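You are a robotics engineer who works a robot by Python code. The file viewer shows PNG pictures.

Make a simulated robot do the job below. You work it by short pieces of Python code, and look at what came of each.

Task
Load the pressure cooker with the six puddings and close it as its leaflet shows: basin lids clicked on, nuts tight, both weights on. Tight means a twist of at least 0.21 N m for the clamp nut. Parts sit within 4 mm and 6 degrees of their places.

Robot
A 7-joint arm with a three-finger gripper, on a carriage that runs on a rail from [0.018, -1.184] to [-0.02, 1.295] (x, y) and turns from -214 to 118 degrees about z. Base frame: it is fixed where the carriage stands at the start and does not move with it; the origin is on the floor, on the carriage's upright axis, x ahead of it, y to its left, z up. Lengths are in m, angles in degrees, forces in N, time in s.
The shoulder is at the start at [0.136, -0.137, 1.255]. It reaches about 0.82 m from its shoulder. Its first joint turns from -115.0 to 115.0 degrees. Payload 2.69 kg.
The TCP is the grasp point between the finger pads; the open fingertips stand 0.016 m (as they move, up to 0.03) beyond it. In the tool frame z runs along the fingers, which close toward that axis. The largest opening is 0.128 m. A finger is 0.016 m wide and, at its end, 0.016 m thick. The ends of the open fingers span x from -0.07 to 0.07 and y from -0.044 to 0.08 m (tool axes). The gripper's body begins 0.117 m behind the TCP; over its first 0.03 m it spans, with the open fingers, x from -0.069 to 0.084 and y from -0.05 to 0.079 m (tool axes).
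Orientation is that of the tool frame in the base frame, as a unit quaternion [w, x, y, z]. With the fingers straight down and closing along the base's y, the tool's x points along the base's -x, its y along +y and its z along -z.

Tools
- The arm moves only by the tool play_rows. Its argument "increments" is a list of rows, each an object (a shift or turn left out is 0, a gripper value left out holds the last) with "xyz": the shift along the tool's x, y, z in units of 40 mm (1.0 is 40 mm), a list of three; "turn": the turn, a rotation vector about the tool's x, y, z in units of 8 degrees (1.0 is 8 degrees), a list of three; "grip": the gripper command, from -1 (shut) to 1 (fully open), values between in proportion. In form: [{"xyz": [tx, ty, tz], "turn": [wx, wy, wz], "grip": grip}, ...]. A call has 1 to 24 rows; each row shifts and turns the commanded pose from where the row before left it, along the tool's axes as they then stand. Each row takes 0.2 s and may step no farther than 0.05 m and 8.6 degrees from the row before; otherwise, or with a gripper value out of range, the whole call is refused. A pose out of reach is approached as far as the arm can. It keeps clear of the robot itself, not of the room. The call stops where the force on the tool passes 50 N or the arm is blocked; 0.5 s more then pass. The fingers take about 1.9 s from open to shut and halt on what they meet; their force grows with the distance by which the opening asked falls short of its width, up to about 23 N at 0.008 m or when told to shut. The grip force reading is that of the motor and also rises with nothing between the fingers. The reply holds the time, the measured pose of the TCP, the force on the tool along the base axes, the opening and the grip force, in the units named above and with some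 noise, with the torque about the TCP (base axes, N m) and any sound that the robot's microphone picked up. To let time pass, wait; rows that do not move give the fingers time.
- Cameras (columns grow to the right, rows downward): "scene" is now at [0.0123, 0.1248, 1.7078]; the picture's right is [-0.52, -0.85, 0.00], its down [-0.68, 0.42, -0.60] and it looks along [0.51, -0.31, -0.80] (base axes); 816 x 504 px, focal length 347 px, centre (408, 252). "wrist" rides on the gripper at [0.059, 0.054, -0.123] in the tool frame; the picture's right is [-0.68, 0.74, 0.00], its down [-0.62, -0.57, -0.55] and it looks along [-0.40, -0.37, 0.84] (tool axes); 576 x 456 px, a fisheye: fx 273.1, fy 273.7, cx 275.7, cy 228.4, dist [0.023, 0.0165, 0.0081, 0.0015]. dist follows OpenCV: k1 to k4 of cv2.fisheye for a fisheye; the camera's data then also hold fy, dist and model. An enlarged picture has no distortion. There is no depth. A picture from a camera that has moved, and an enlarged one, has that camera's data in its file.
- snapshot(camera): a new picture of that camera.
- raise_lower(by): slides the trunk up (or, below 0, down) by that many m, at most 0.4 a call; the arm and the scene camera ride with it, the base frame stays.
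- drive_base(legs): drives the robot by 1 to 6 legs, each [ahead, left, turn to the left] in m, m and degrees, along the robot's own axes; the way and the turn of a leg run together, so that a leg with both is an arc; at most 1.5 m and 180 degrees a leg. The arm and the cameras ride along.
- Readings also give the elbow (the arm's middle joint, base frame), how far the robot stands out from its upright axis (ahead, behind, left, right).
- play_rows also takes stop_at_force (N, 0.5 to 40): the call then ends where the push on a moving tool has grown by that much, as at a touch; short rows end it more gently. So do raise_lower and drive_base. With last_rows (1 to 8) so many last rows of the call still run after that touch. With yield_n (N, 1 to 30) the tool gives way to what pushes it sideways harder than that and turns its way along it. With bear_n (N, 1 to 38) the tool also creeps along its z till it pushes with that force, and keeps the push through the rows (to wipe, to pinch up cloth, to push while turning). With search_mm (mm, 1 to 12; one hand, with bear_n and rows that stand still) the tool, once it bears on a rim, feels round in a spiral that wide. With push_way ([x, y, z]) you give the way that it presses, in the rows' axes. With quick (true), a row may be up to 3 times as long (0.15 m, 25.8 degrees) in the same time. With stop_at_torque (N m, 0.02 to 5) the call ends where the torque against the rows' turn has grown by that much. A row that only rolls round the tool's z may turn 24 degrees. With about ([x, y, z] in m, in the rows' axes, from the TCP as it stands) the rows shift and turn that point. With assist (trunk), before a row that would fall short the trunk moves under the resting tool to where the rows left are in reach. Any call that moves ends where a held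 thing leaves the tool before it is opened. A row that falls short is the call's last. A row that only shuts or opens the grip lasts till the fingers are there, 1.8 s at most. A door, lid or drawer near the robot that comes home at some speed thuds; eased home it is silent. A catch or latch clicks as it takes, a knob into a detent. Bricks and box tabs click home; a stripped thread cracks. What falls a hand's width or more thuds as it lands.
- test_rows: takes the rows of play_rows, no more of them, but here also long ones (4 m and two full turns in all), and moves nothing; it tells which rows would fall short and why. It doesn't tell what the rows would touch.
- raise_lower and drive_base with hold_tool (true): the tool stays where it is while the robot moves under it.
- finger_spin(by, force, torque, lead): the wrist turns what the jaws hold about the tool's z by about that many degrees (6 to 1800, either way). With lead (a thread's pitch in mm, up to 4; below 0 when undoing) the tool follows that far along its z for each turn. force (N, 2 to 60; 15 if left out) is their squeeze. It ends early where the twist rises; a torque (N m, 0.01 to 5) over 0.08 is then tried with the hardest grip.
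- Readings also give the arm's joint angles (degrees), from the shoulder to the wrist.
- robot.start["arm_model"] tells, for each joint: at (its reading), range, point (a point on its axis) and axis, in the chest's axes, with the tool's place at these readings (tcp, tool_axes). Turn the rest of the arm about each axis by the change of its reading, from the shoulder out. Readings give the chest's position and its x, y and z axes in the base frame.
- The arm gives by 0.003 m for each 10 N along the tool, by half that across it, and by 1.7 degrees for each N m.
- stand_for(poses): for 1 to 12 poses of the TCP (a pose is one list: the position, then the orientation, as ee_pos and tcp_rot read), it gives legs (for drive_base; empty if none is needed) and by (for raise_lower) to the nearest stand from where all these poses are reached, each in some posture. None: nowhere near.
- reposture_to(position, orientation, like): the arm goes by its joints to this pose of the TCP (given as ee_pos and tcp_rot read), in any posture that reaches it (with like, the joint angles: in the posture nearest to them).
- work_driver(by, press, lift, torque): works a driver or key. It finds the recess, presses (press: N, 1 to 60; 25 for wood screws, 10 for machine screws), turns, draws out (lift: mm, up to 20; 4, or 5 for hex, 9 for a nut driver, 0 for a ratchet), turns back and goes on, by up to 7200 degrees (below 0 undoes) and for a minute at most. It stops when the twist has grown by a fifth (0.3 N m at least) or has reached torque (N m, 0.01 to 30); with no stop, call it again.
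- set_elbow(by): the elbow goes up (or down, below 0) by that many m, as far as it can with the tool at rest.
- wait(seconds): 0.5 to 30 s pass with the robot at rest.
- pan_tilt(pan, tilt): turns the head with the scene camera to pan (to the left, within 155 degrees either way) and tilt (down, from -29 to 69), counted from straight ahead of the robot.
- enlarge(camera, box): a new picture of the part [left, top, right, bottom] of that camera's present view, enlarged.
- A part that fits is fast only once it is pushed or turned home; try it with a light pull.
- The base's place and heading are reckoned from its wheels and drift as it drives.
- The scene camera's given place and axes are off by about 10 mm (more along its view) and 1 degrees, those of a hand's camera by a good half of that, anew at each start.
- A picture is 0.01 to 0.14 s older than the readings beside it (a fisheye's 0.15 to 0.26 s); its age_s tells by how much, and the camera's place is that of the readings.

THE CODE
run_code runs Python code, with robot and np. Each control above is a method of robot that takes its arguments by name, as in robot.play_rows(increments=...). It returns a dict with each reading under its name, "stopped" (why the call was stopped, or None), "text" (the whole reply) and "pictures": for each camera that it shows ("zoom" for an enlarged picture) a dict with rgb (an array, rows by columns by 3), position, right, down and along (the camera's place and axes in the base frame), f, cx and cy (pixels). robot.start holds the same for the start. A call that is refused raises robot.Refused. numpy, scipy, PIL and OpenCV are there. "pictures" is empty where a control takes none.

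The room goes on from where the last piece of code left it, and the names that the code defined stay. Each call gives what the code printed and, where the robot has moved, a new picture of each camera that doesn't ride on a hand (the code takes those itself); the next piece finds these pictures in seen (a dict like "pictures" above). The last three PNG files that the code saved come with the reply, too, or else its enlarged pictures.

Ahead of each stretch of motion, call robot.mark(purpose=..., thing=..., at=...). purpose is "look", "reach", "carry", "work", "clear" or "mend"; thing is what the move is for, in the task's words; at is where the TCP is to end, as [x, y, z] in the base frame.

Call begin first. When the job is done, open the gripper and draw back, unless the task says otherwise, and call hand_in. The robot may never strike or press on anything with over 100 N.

Request:
begin()

```text
The code runs in /workdir/runs/start0.
t: 0.0
ee_pos: [0.1816, -0.4654, 1.0984]
tcp_rot: [-0.001, 0.0, 1.0, -0.001]
ft_force: [0.0, 0.5, -0.4]
ft_torque: [0.04, 0.0, 0.0]
grip_width: 0.1281
gripper_force: 0.0
joint angles: [60.9, 21.5, 23.4, 113.4, -13.2, 50.3, -95.6]
elbow: [0.1568, -0.2813, 1.5236]
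trunk travel left (down, up): [-0.892, 0.098]
robot x, y, heading: [0.0037, 0.0012, 0.3]
stands out: [0.261, 0.218, 1.507, 1.396]
chest position: [0.0004, -0.0004, 1.2751]
chest axes: [[1.0, 0.0, 0.0], [0.0, 1.0, 0.0], [0.0, 0.0, 1.0]]
head pan, tilt: [-31.3, 53.2]
at 0 s; pictures: scene
```

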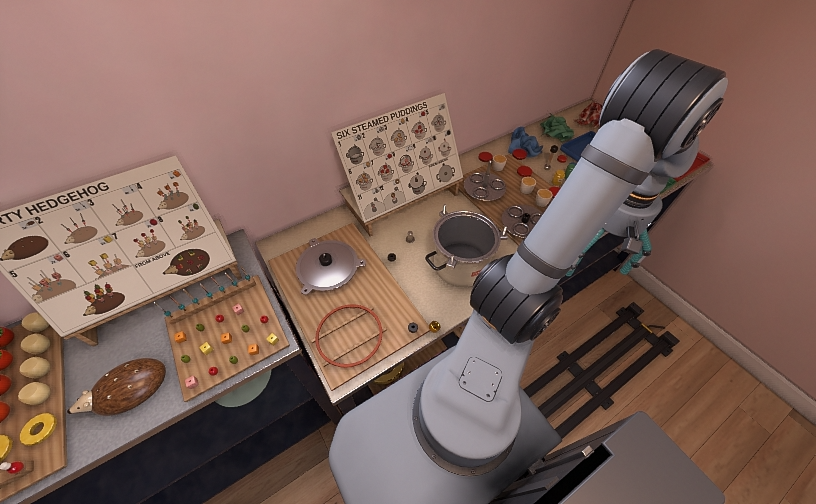

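```python
import PIL.Image as I
print(robot.start.keys())
print(robot.start['arm_model'])
r=robot.enlarge(camera='scene',box=[325,85,475,230])
print(r['text'])
z=r['pictures']['zoom']; print({k:v for k,v in z.items() if k!='rgb'}, z['rgb'].shape)
I.fromarray(z['rgb']).save('a.png')
r=robot.enlarge(camera='scene',box=[450,120,600,260])
I.fromarray(r['pictures']['zoom']['rgb']).save('b.png')
r=robot.enlarge(camera='scene',box=[270,210,510,390])
I.fromarray(r['pictures']['zoom']['rgb']).save('c.png')
```

```text
dict_keys(['stopped', 'text', 't', 'ee_pos', 'tcp_rot', 'ft_force', 'ft_torque', 'grip_width', 'gripper_force', 'joint angles', 'elbow', 'trunk travel left (down, up)', 'robot x, y, heading', 'stands out', 'chest position', 'chest axes', 'head pan, tilt', 'pictures', 'arm_model'])
{'at': [60.85, 21.49, 23.4, 113.41, -13.22, 50.31, -95.56], 'range': [[-112.0, 112.0], [-135.0, 135.0], [-18.0, 155.0], [2.0, 147.0], [-164.0, 164.0], [-164.0, 164.0], [-172.0, 172.0]], 'point': [[0.06, 0.0, -0.1], [0.1365, -0.1371, -0.02], [0.1365, -0.1371, 0.0], [0.156, -0.2821, 0.2496], [0.1662, -0.3581, 0.2193], [0.1806, -0.4656, 0.1037], [0.1806, -0.4656, 0.0337]], 'axis': [[0.0, 0.0, -1.0], [0.0, 0.0, -1.0], [0.9911, 0.1332, 0.0], [0.9911, 0.1332, 0.0], [0.0912, -0.6784, -0.729], [0.8619, -0.084, -0.5002], [0.0, 0.0, -1.0]], 'slides': [False, False, False, False, False, False, False], 'tcp': [0.1806, -0.4656, -0.1763], 'tool_axes': [[-1.0, 0.0, 0.0], [0.0, 1.0, 0.0], [0.0, 0.0, -1.0]]}
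3.48 times; it has an f, cx and cy of its own
{'position': array([0.0123, 0.1248, 1.7078]), 'right': array([-0.5199, -0.8542,  0.    ]), 'down': array([-0.6838,  0.4162, -0.5993]), 'along': array([ 0.5119, -0.3116, -0.8005]), 'f': 1207.4, 'cx': 435.8, 'cy': 580.5, 'age_s': 0.106} (504, 816, 3)
at 0 s; pictures: a.png, b.png, c.png
```

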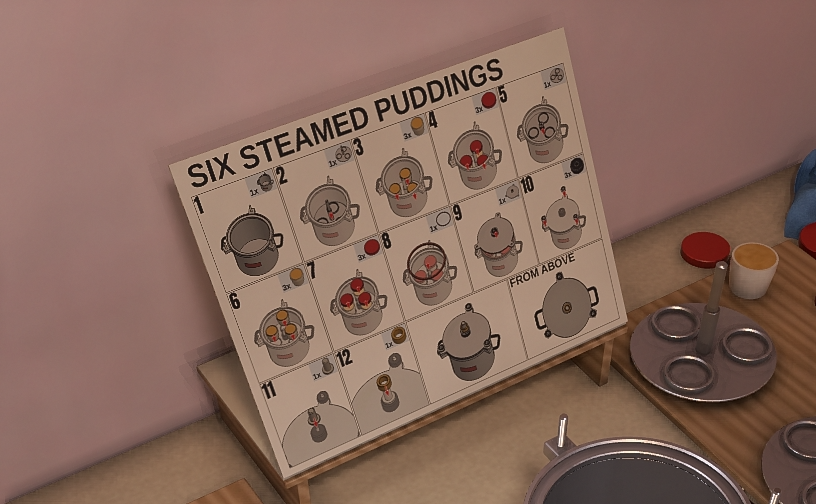

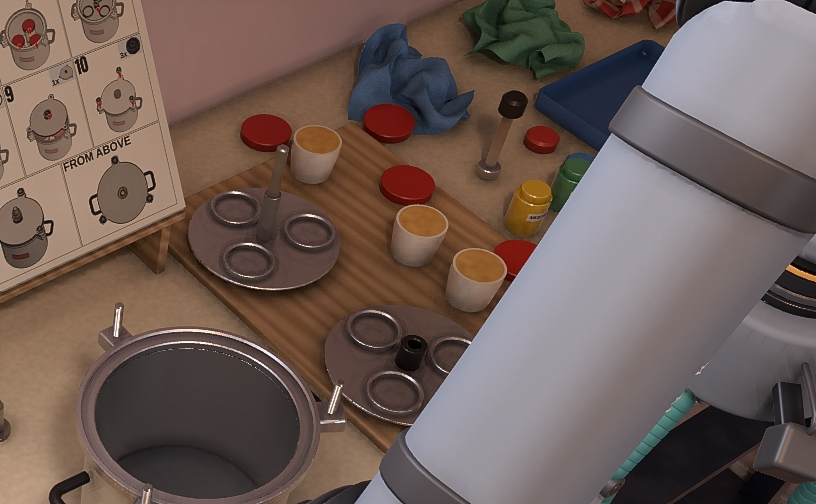

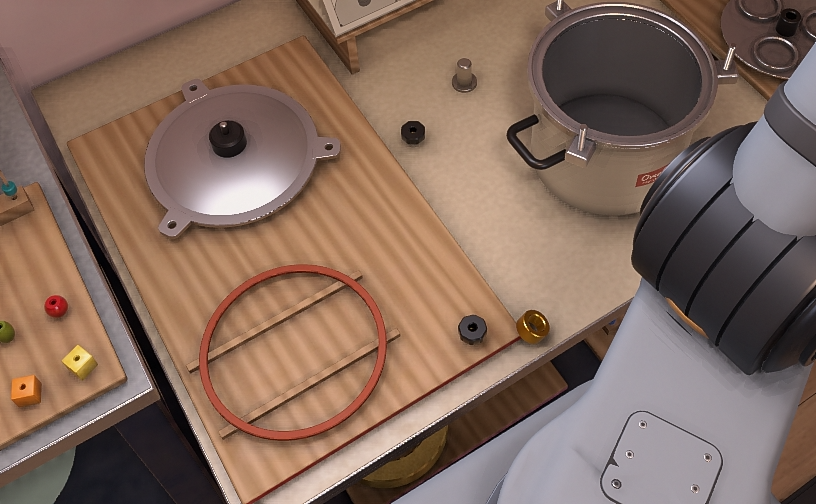

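```python
def zoom(box,name,cam='scene',scale=1):
    r=robot.enlarge(camera=cam,box=box)
    z=r['pictures']['zoom']
    im=I.fromarray(z['rgb'])
    if scale!=1: im=im.resize((int(im.width*scale),int(im.height*scale)),I.LANCZOS)
    im.save(name)
    return z
zoom([335,120,420,175],'a.png',scale=1.6)
zoom([385,100,470,165],'b.png',scale=1.6)
zoom([350,155,465,225],'c.png',scale=1.6);
```

```text
at 0 s; pictures: a.png, b.png, c.png
```

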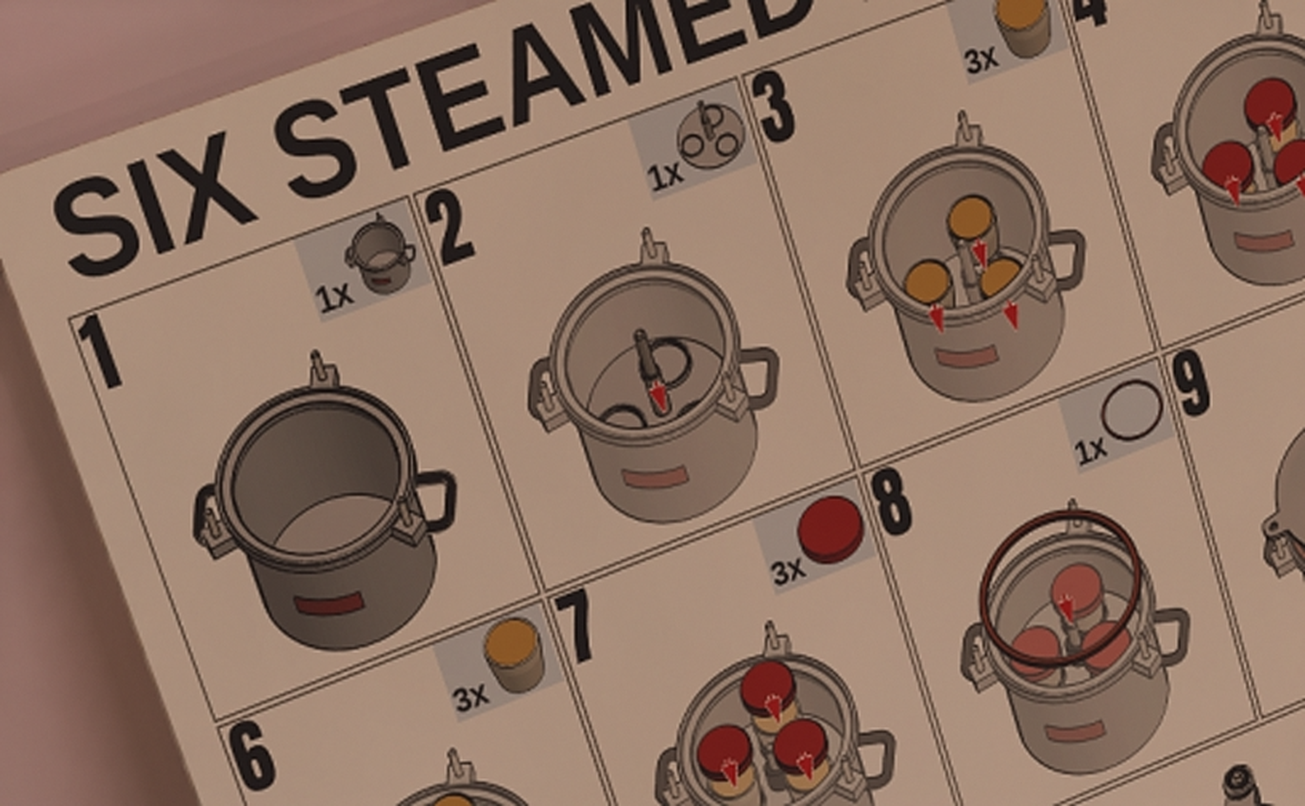

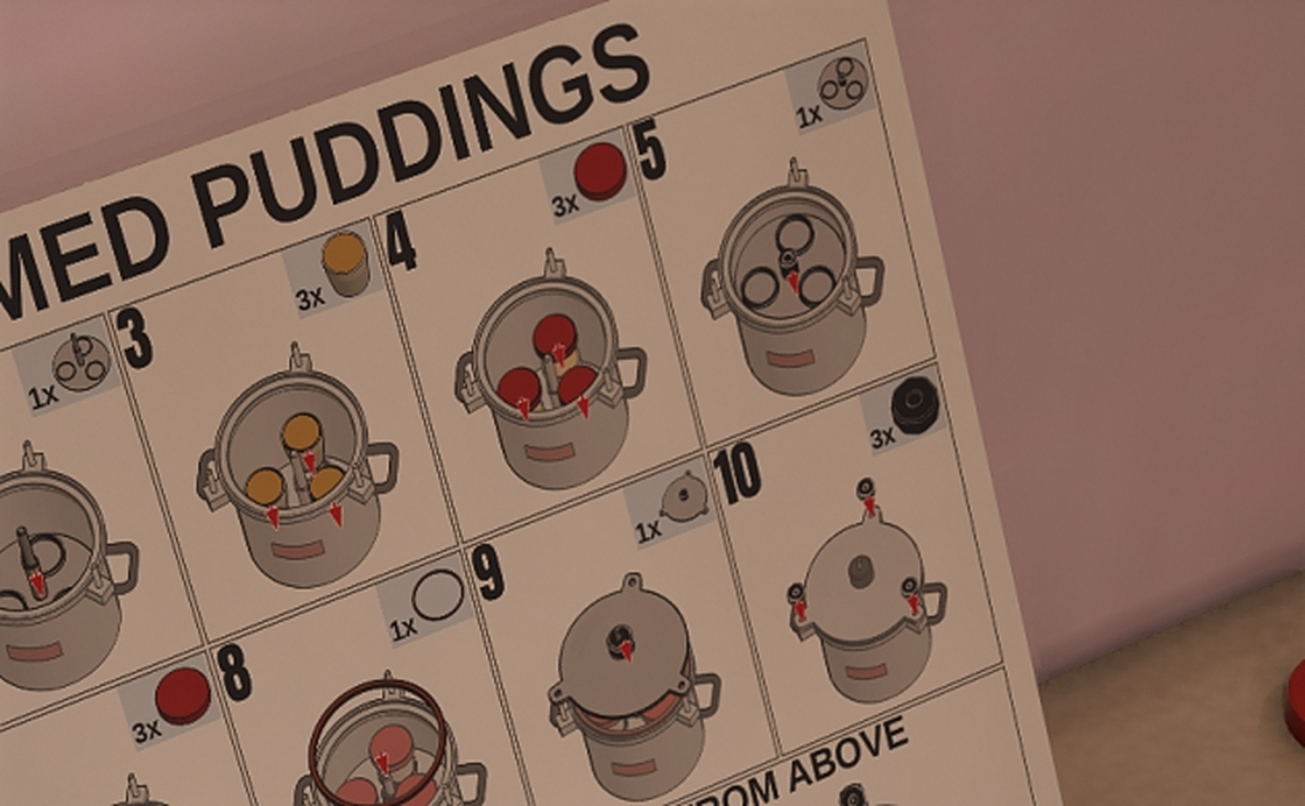

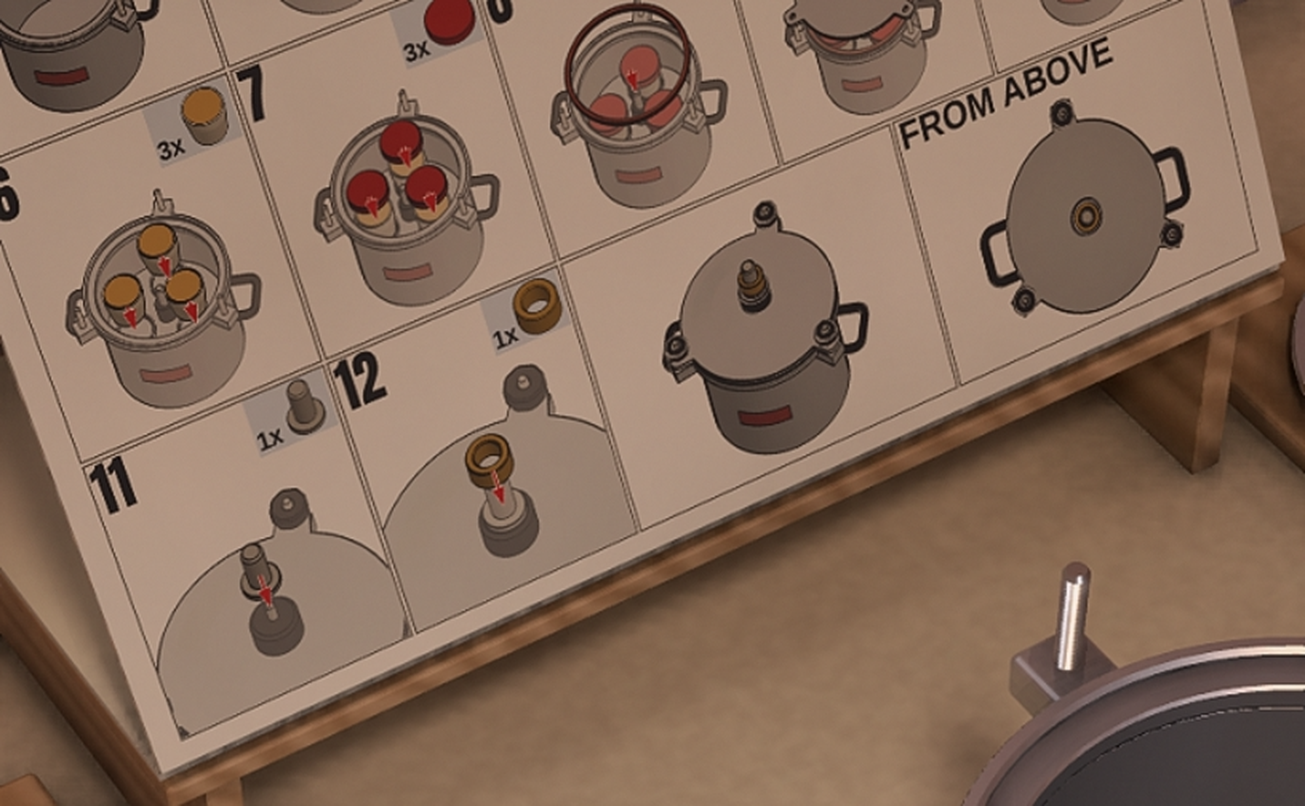

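```python
r=robot.snapshot(camera='wrist')
w=r['pictures']['wrist']; print({k:v for k,v in w.items() if k!='rgb'})
I.fromarray(w['rgb']).resize((1152,912),I.LANCZOS).save('a.png')
zoom([395,195,515,295],'b.png',scale=1.6)
zoom([455,140,575,250],'c.png',scale=1.6);
```

```text
{'position': array([ 0.121 , -0.4088,  1.2224]), 'right': array([ 6.770e-01,  7.359e-01, -4.000e-04]), 'down': array([ 0.6156, -0.566 ,  0.5483]), 'along': array([ 0.4033, -0.3715, -0.8363]), 'f': 273.1, 'cx': 275.7, 'cy': 228.4, 'fy': 273.7, 'dist': array([0.023 , 0.0165, 0.0081, 0.0015]), 'model': 'fisheye', 'age_s': 0.166}
at 0 s; pictures: a.png, b.png, c.png
```

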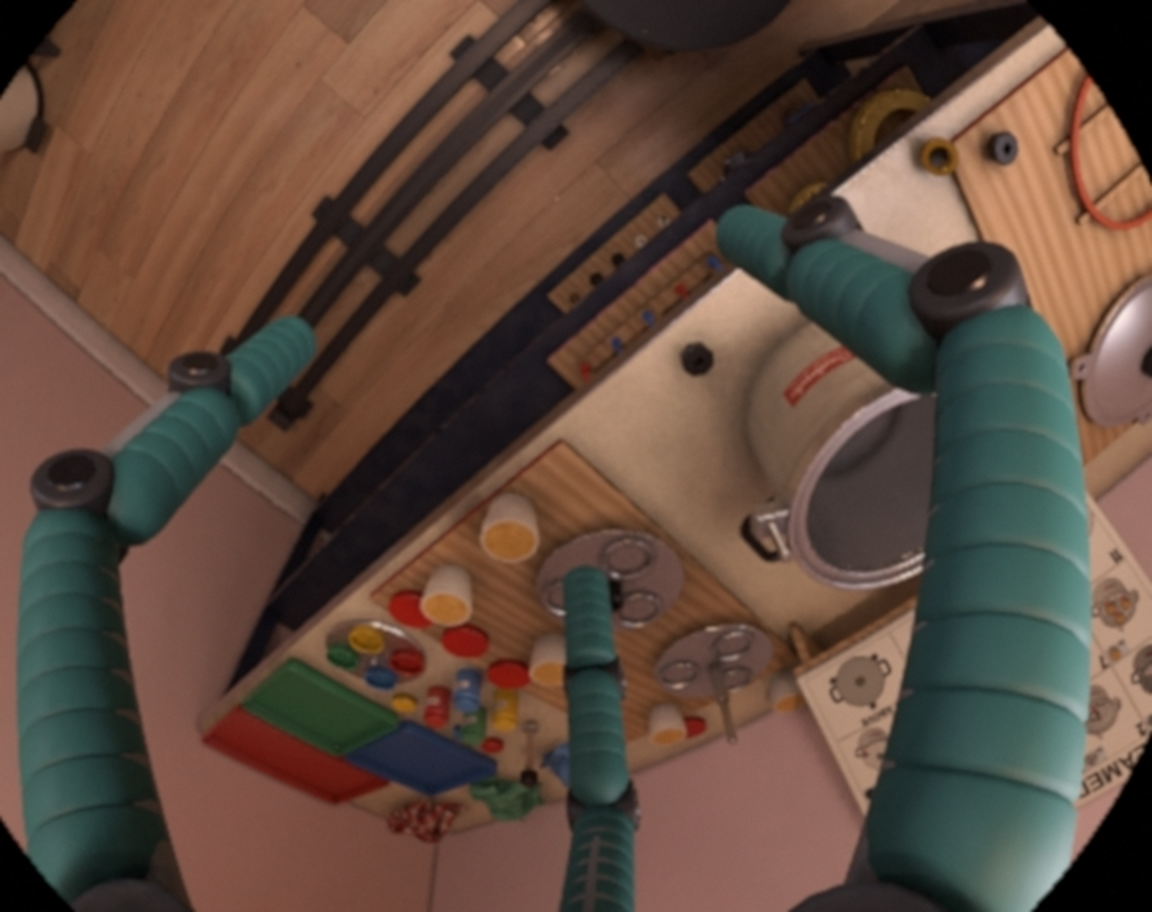

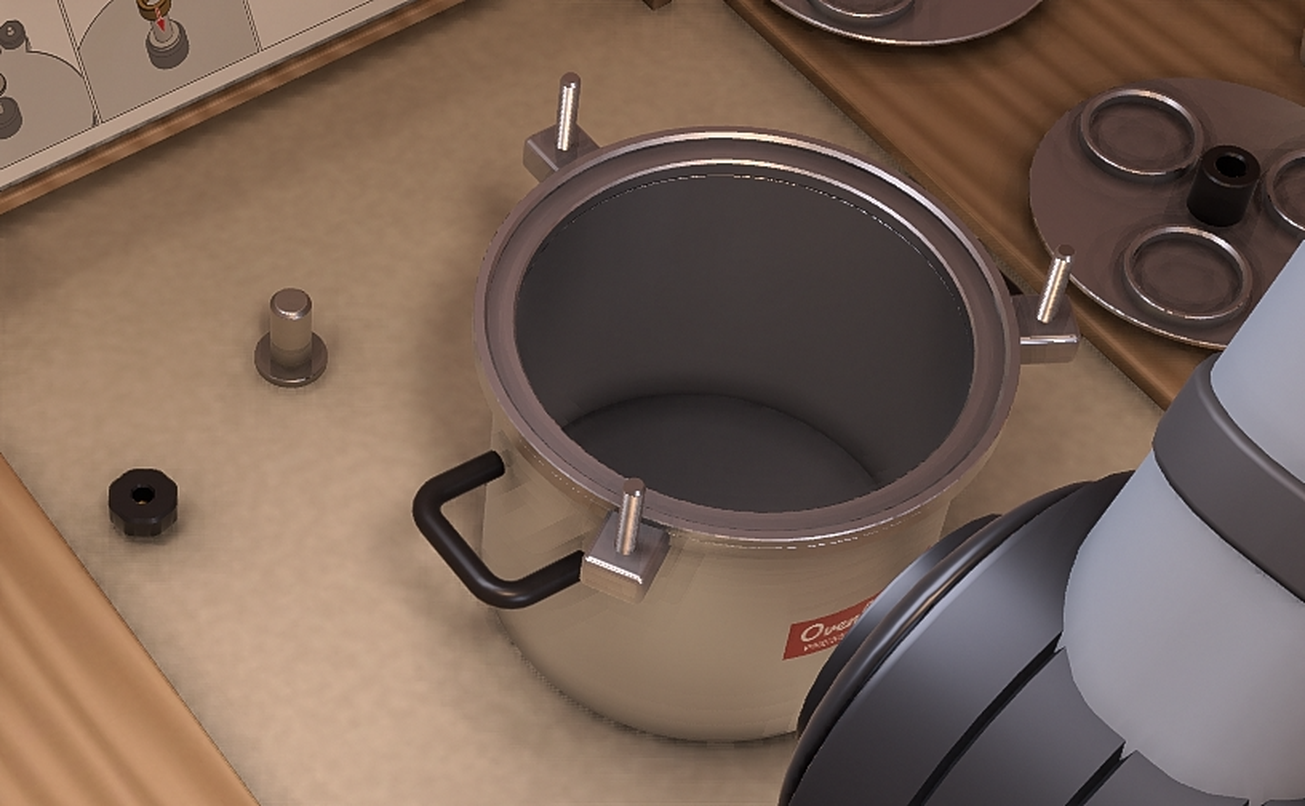

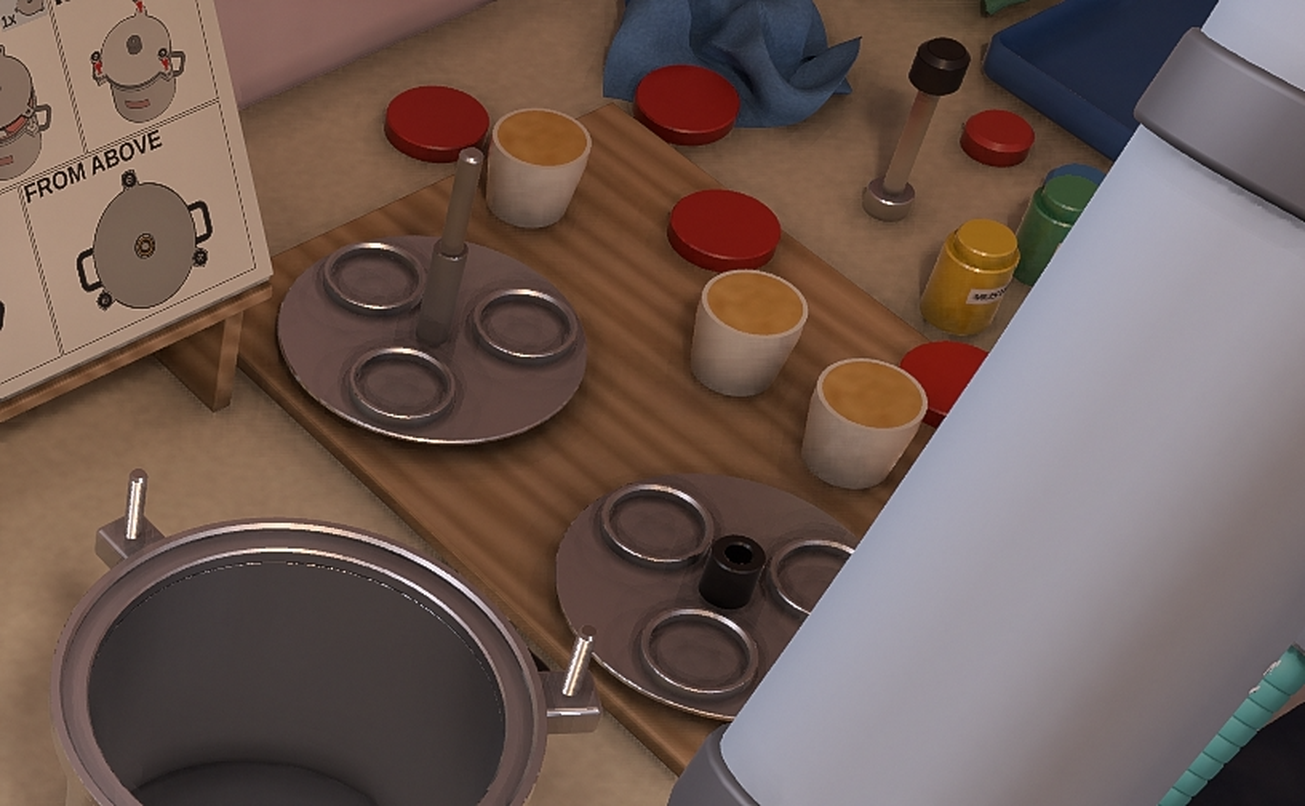

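```python
import cv2, pickle, json
from scipy.spatial.transform import Rotation as Rot
from scipy.optimize import least_squares
np.set_printoptions(precision=4,suppress=True,linewidth=150)
PICS={}
def zoom(box,name,cam='scene',scale=1.5,key=None):
    r=robot.enlarge(camera=cam,box=[int(b) for b in box])
    z=dict(r['pictures']['zoom'])
    z['cam']=cam
    for k in ['ee_pos','tcp_rot','chest position','head pan, tilt','robot x, y, heading']:
        if k in r: z[k]=r[k]
    z['scale']=scale
    im=I.fromarray(z['rgb'])
    if scale!=1: im=im.resize((int(round(im.width*scale)),int(round(im.height*scale))),I.LANCZOS)
    if name: im.save(name)
    if key: PICS[key]=z
    return z,r
z,r=zoom([150,230,410,420],'a.png',cam='wrist',scale=2,key='w0a')
print(r.keys()); print({k:v for k,v in z.items() if k!='rgb'},z['rgb'].shape)
z,r=zoom([320,150,500,320],'b.png',cam='wrist',scale=2,key='w0b')
z,r=zoom([400,20,576,220],'c.png',cam='wrist',scale=2,key='w0c')
```

```text
dict_keys(['stopped', 'text', '1.73 times; it has an f, cx and cy of its own', 'pictures'])
{'position': array([ 0.121 , -0.4088,  1.2224]), 'right': array([ 0.677 ,  0.7359, -0.0004]), 'down': array([ 0.6156, -0.566 ,  0.5483]), 'along': array([ 0.4033, -0.3715, -0.8363]), 'f': 473.1, 'cx': 276.6, 'cy': 73.5, 'age_s': 0.166, 'cam': 'wrist', 'scale': 2} (576, 576, 3)
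at 0 s; pictures: a.png, b.png, c.png
```

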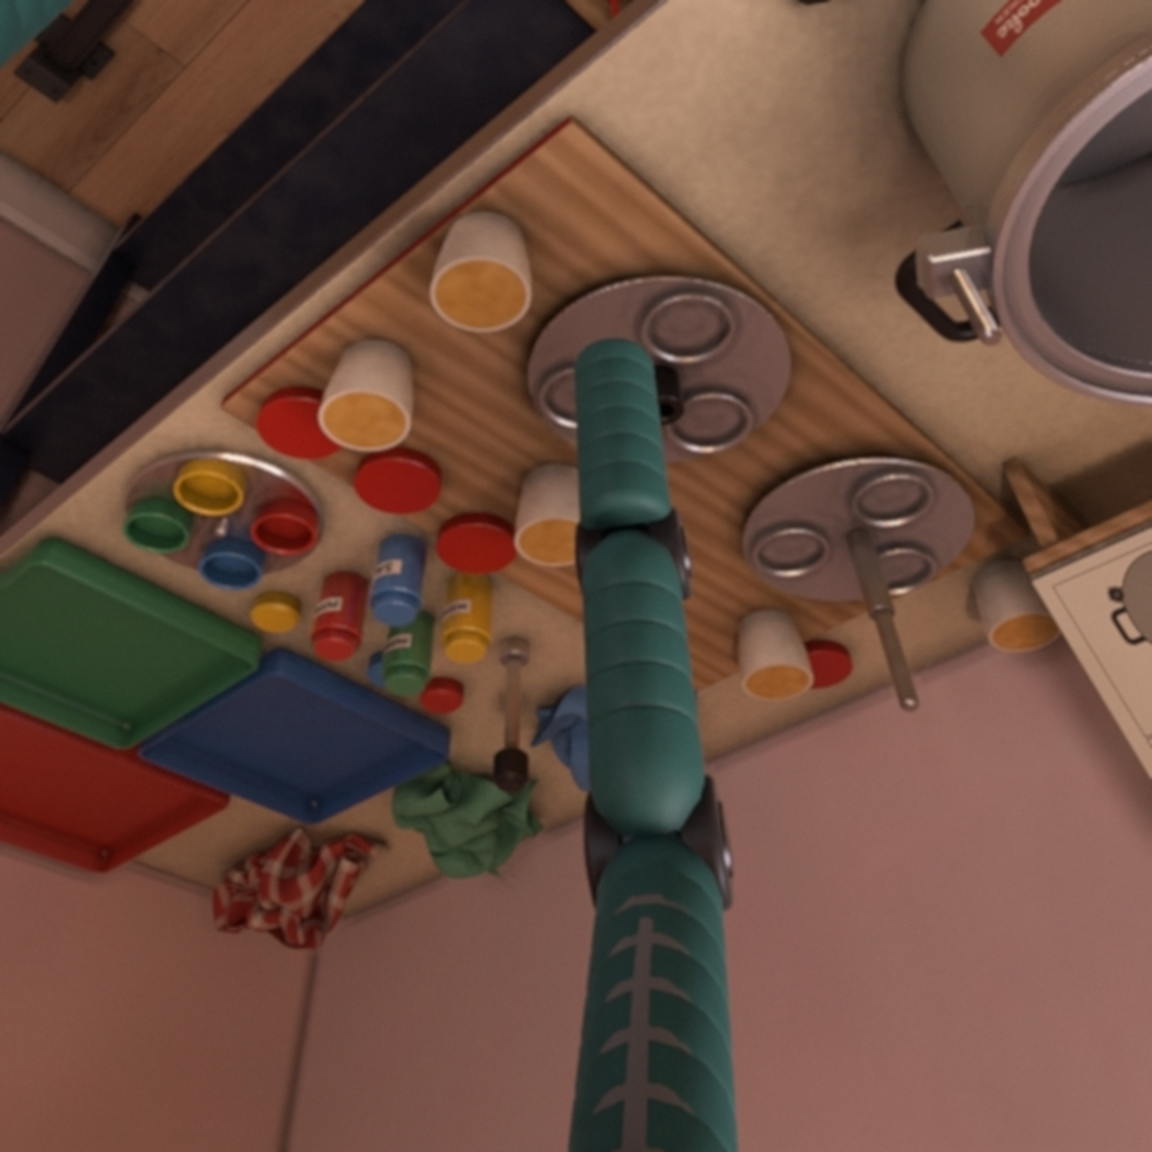

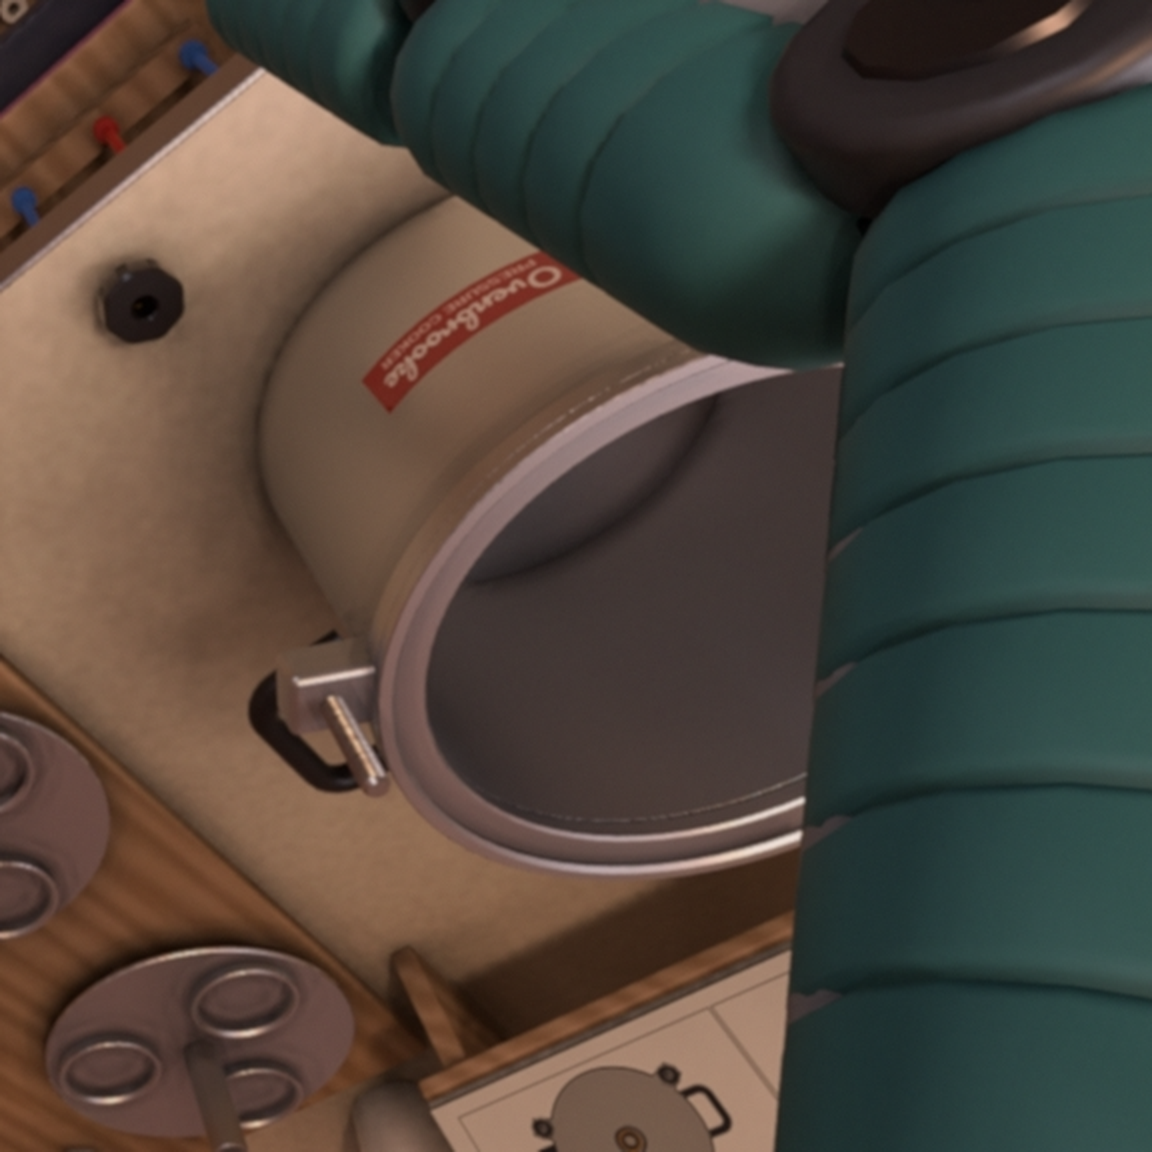

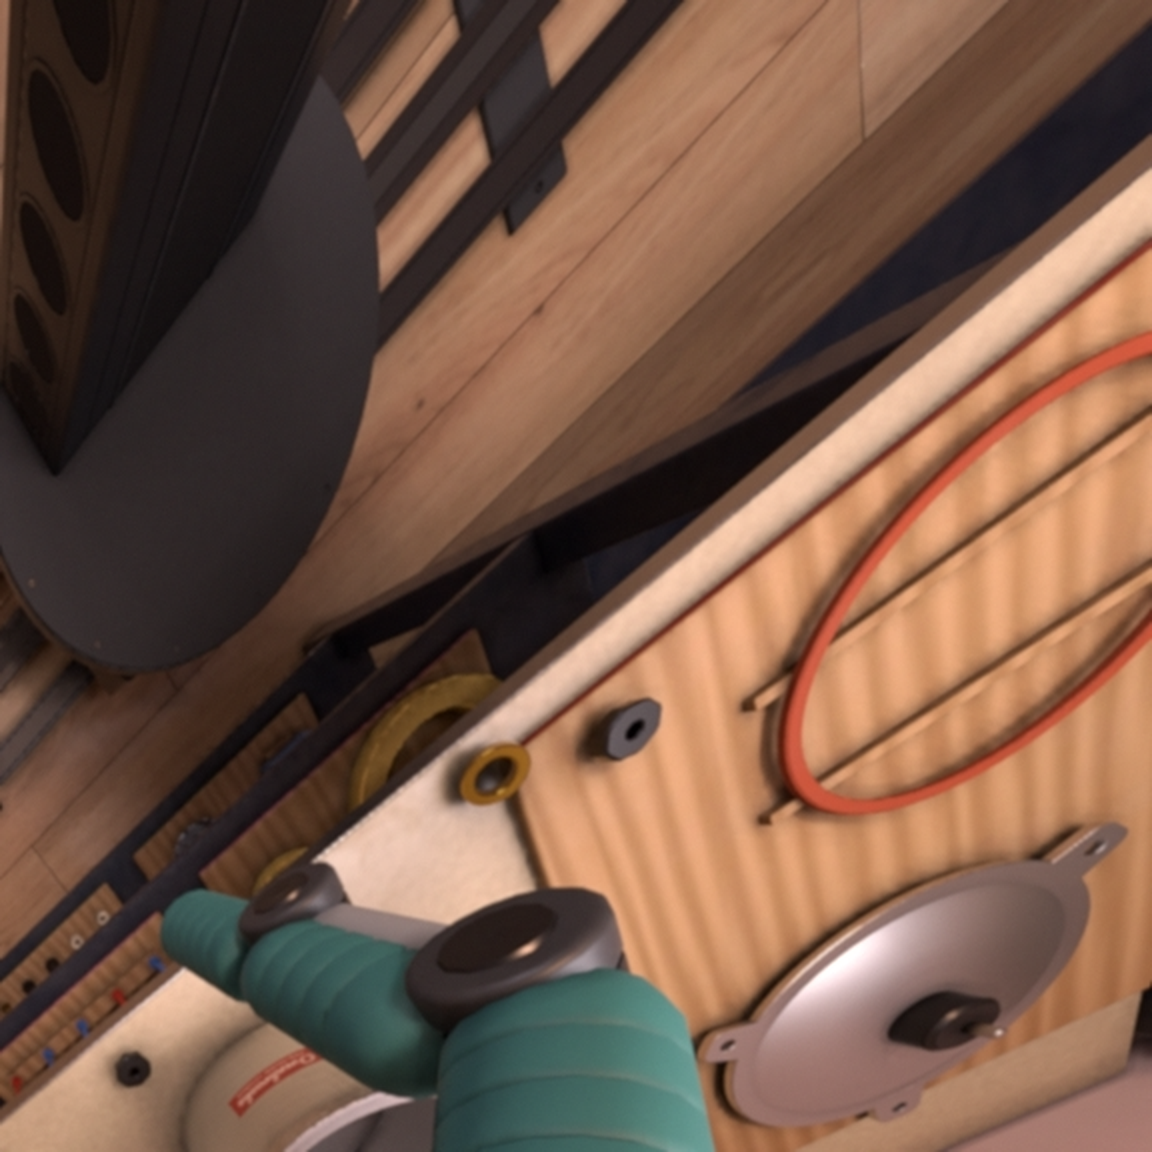

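```python
z,r=zoom([395,195,515,295],'a.png',scale=1.6,key='s0a')
z,r=zoom([455,140,575,250],'b.png',scale=1.6,key='s0b')
z,r=zoom([285,225,455,375],'c.png',scale=1.6,key='s0c')
def ray(z,uv):
    if isinstance(z,str): z=PICS[z]
    s=z.get('scale',1)
    u=(uv[0]+0.5)/s-0.5; v=(uv[1]+0.5)/s-0.5
    if z.get('model')=='fisheye':
        K=np.array([[z['f'],0,z['cx']],[0,z['fy'],z['cy']],[0,0,1.]])
        p=cv2.fisheye.undistortPoints(np.array([[[u,v]]],float),K,np.array(z['dist'],float))[0,0]
        x,y=p
    else:
        x=(u-z['cx'])/z['f']; y=(v-z['cy'])/z['f']
    d=x*z['right']+y*z['down']+z['along']
    return np.array(z['position'],float),d/np.linalg.norm(d)
def tri(*obs):
    A=np.zeros((3,3));b=np.zeros(3);R=[]
    for z,uv in obs:
        o,d=ray(z,uv);M=np.eye(3)-np.outer(d,d);A+=M;b+=M@o;R.append((o,M))
    p=np.linalg.solve(A,b)
    return p,np.array([np.linalg.norm(M@(p-o)) for o,M in R])
def onz(z,uv,h):
    o,d=ray(z,uv); return o+d*(h-o[2])/d[2]
print('studR',tri(('s0a',(1066,252)),('w0a',(989,333))))
print('post top',tri(('s0b',(471,155)),('w0a',(909,704))))
print('basin far',tri(('s0b',(541,136)),('w0a',(776,680))))
print('lowrack ring1',tri(('s0b',(401,383)),('w0a',(891,499))))
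print('lowrack ring2',tri(('s0b',(524,322)),('w0a',(790,552))))
print('uprack ring',tri(('s0b',(698,651)),('w0a',(687,327))))
print('uprack ring',tri(('s0b',(656,523)),('w0a',(710,422))))
print('lid',tri(('s0b',(998,131)),('w0a',(442,697))))
```

```text
studR (array([ 0.4297, -0.4613,  0.9513]), array([0.0016, 0.0016]))
post top (array([ 0.7181, -0.654 ,  0.9148]), array([0.0085, 0.0085]))
basin far (array([ 0.7869, -0.7814,  0.8287]), array([0.0094, 0.0094]))
lowrack ring1 (array([ 0.6973, -0.6161,  0.7984]), array([0.0068, 0.0068]))
lowrack ring2 (array([ 0.7005, -0.7024,  0.7979]), array([0.008, 0.008]))
uprack ring (array([ 0.4887, -0.6322,  0.7805]), array([0.0034, 0.0034]))
uprack ring (array([ 0.5597, -0.6684,  0.7882]), array([0.0056, 0.0056]))
lid (array([ 0.6882, -1.0525,  0.7864]), array([0.0114, 0.0114]))
at 0 s; pictures: a.png, b.png, c.png
```

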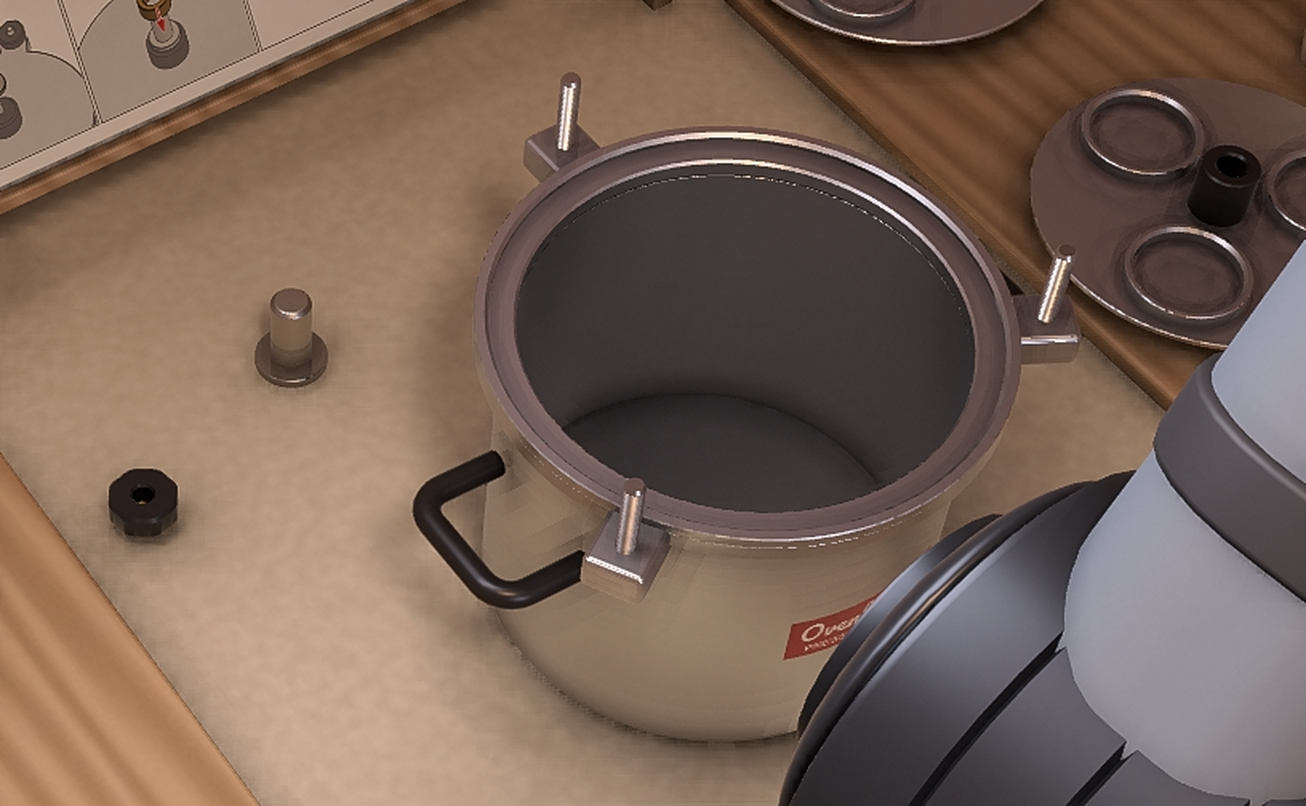

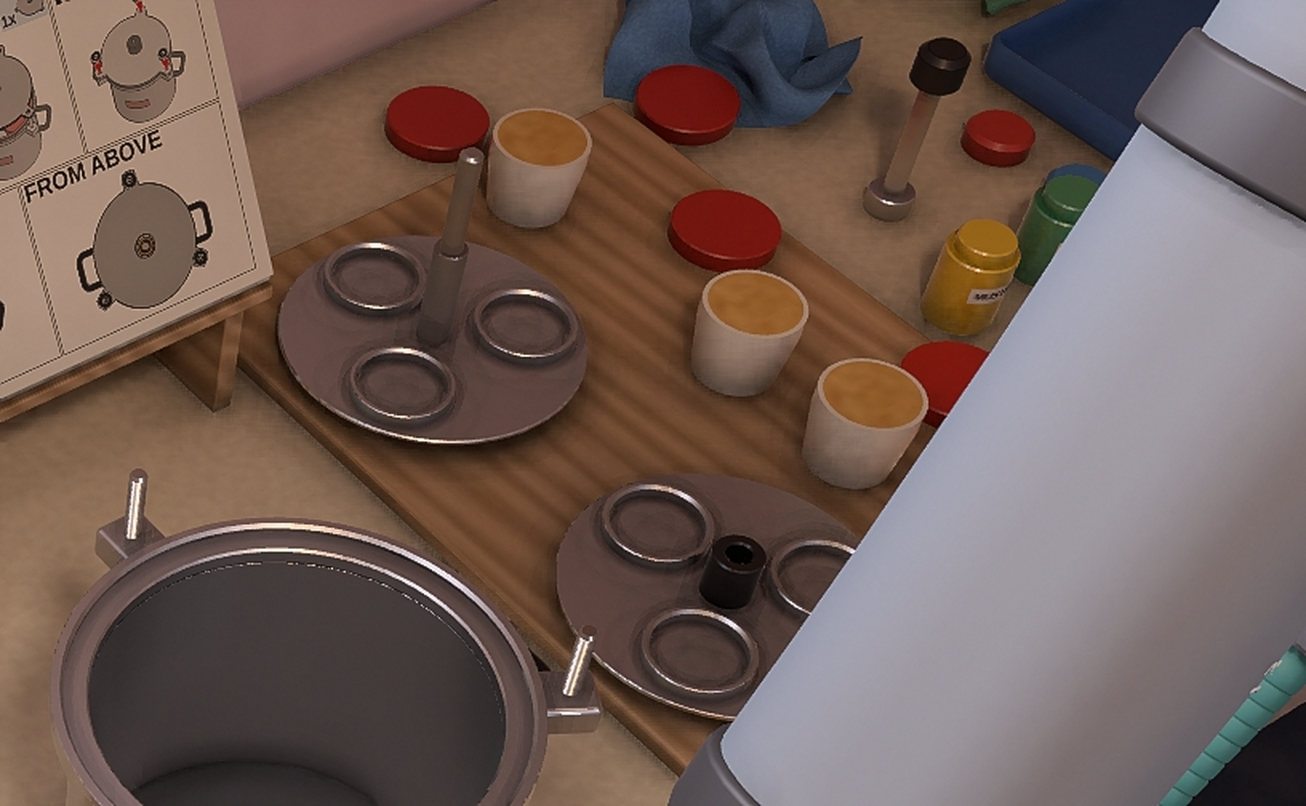

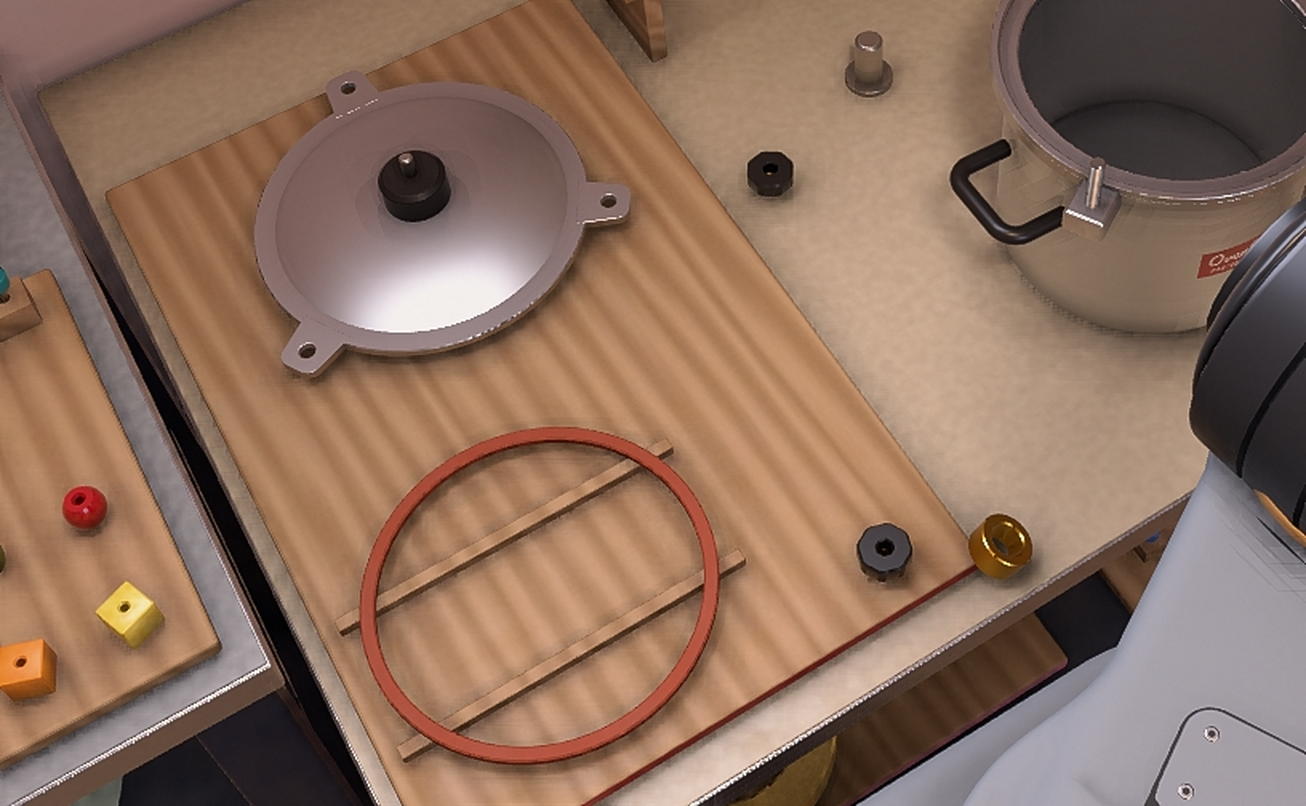

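```python
z,r=zoom([560,180,680,290],'a.png',scale=1.6,key='s0h')
for n,k,uv,h in [('lid','s0c',(415,215),0.79),('ring','s0c',(540,592),0.79),('nutA','s0c',(884,548),0.80),('wring','s0c',(1003,541),0.79),('nutB','s0c',(770,169),0.79),('weight','s0c',(868,78),0.78),
  ('studB','s0a',(570,77),0.951),('studL','s0a',(633,484),0.951),('studR','s0a',(1066,250),0.951),('nutC','w0b',(143,305),0.79),('basin hidden','w0a',(1022,632),0.825),('basin1','w0a',(481,293),0.825),('basin2','w0a',(366,418),0.825)]:
    print(n,onz(k,uv,h))
print(tri(('s0c',(884,548)),('w0c',(634,728))))
print(tri(('s0c',(307,350)),('w0c',(1098,847))))
print(tri(('s0c',(608,201)),('w0c',(728,1044))))
print(tri(('s0c',(348,88)),('w0c',(898,1107))))
print(tri(('s0c',(406,158)),('w0c',(1001,1032))))
```

```text
lid [0.6922 0.0203 0.79  ]
ring [0.437  0.0598 0.79  ]
nutA [ 0.361  -0.1037  0.8   ]
wring [ 0.3354 -0.1622  0.79  ]
nutB [ 0.6115 -0.1777  0.79  ]
weight [ 0.648 -0.27   0.78 ]
studB [ 0.5921 -0.3584  0.951 ]
studL [ 0.4251 -0.2674  0.951 ]
studR [ 0.4292 -0.4604  0.951 ]
nutC [ 0.3424 -0.4388  0.79  ]
basin hidden [ 0.8744 -0.6213  0.825 ]
basin1 [ 0.3567 -0.681   0.825 ]
basin2 [ 0.3813 -0.8061  0.825 ]
(array([ 0.3525, -0.0996,  0.8131]), array([0.0032, 0.0032]))
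(array([0.6232, 0.1099, 0.8121]), array([0.0005, 0.0005]))
(array([ 0.6305, -0.0794,  0.8076]), array([0.001, 0.001]))
(array([0.7919, 0.0182, 0.8082]), array([0.003, 0.003]))
(array([0.6806, 0.0164, 0.8601]), array([0.0012, 0.0012]))
at 0 s; pictures: a.png
```

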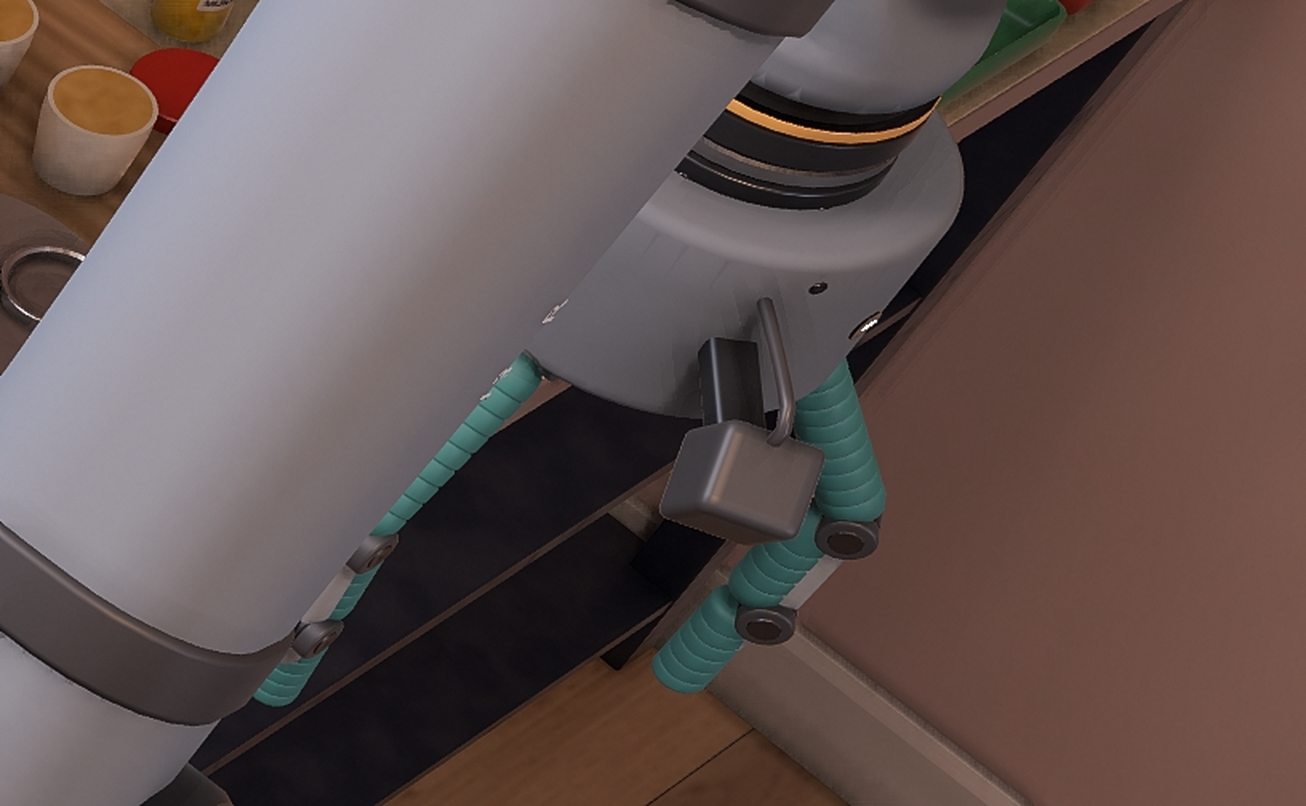

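```python
PICS['s0']=dict(robot.start['pictures']['scene']); PICS['w0']=dict(w)
print('right wall',onz('s0',(640,272),0),onz('s0',(800,405),0))
print('back wall',onz('s0',(257,240),0.785),onz('s0',(590,98),0.785))
print('front edge',onz('s0',(333,403),0.785),onz('s0',(460,322),0.785))
def Rdown(yaw,lean=0,leandir=0):
    # tool z down; yaw: rotation about base z from the nominal pose; lean: fingers swing toward azimuth leandir
    R=Rot.from_euler('z',yaw,degrees=True)*Rot.from_quat([0,1,0,0])
    a=np.radians(leandir); ax=np.array([np.sin(a),-np.cos(a),0])
    return Rot.from_rotvec(ax*np.radians(lean))*R
def wq(R):
    q=R.as_quat(); return [float(q[3]),float(q[0]),float(q[1]),float(q[2])]
def qR(q): return Rot.from_quat([q[1],q[2],q[3],q[0]])
print(Rdown(0,20,0).apply([0,0,1]))
for p,l in [([0.71,-0.655,0.90],0),([0.75,-0.655,0.83],0),([0.79,-0.78,0.83],0),([0.79,-0.78,0.83],12),([0.87,-0.62,0.82],20),([0.87,-0.62,0.82],28),([0.87,-0.62,0.82],35)]:
    r=robot.stand_for(poses=[p+wq(Rdown(0,l))]); print(p,l,r['text'])
```

```text
right wall [ 0.2686 -1.6302  0.    ] [-0.5908 -1.6275  0.    ]
back wall [0.9134 0.1784 0.785 ] [ 0.9486 -1.5033  0.785 ]
front edge [0.2966 0.1715 0.785 ] [ 0.3091 -0.2314  0.785 ]
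[ 0.342   0.     -0.9397]
[0.71, -0.655, 0.9] 0 legs: [[0.009, -0.5849, 0.0], [0.0, 0.0, 30.0]]
by: -0.1
[0.75, -0.655, 0.83] 0 legs: None
by: None
[0.79, -0.78, 0.83] 0 legs: None
by: None
[0.79, -0.78, 0.83] 12 legs: None
by: None
[0.87, -0.62, 0.82] 20 legs: None
by: None
[0.87, -0.62, 0.82] 28 legs: None
by: None
[0.87, -0.62, 0.82] 35 legs: [[0.0081, -0.5306, 0.0], [0.0, 0.0, 30.0]]
by: -0.2
at 0 s; pictures: scene
```

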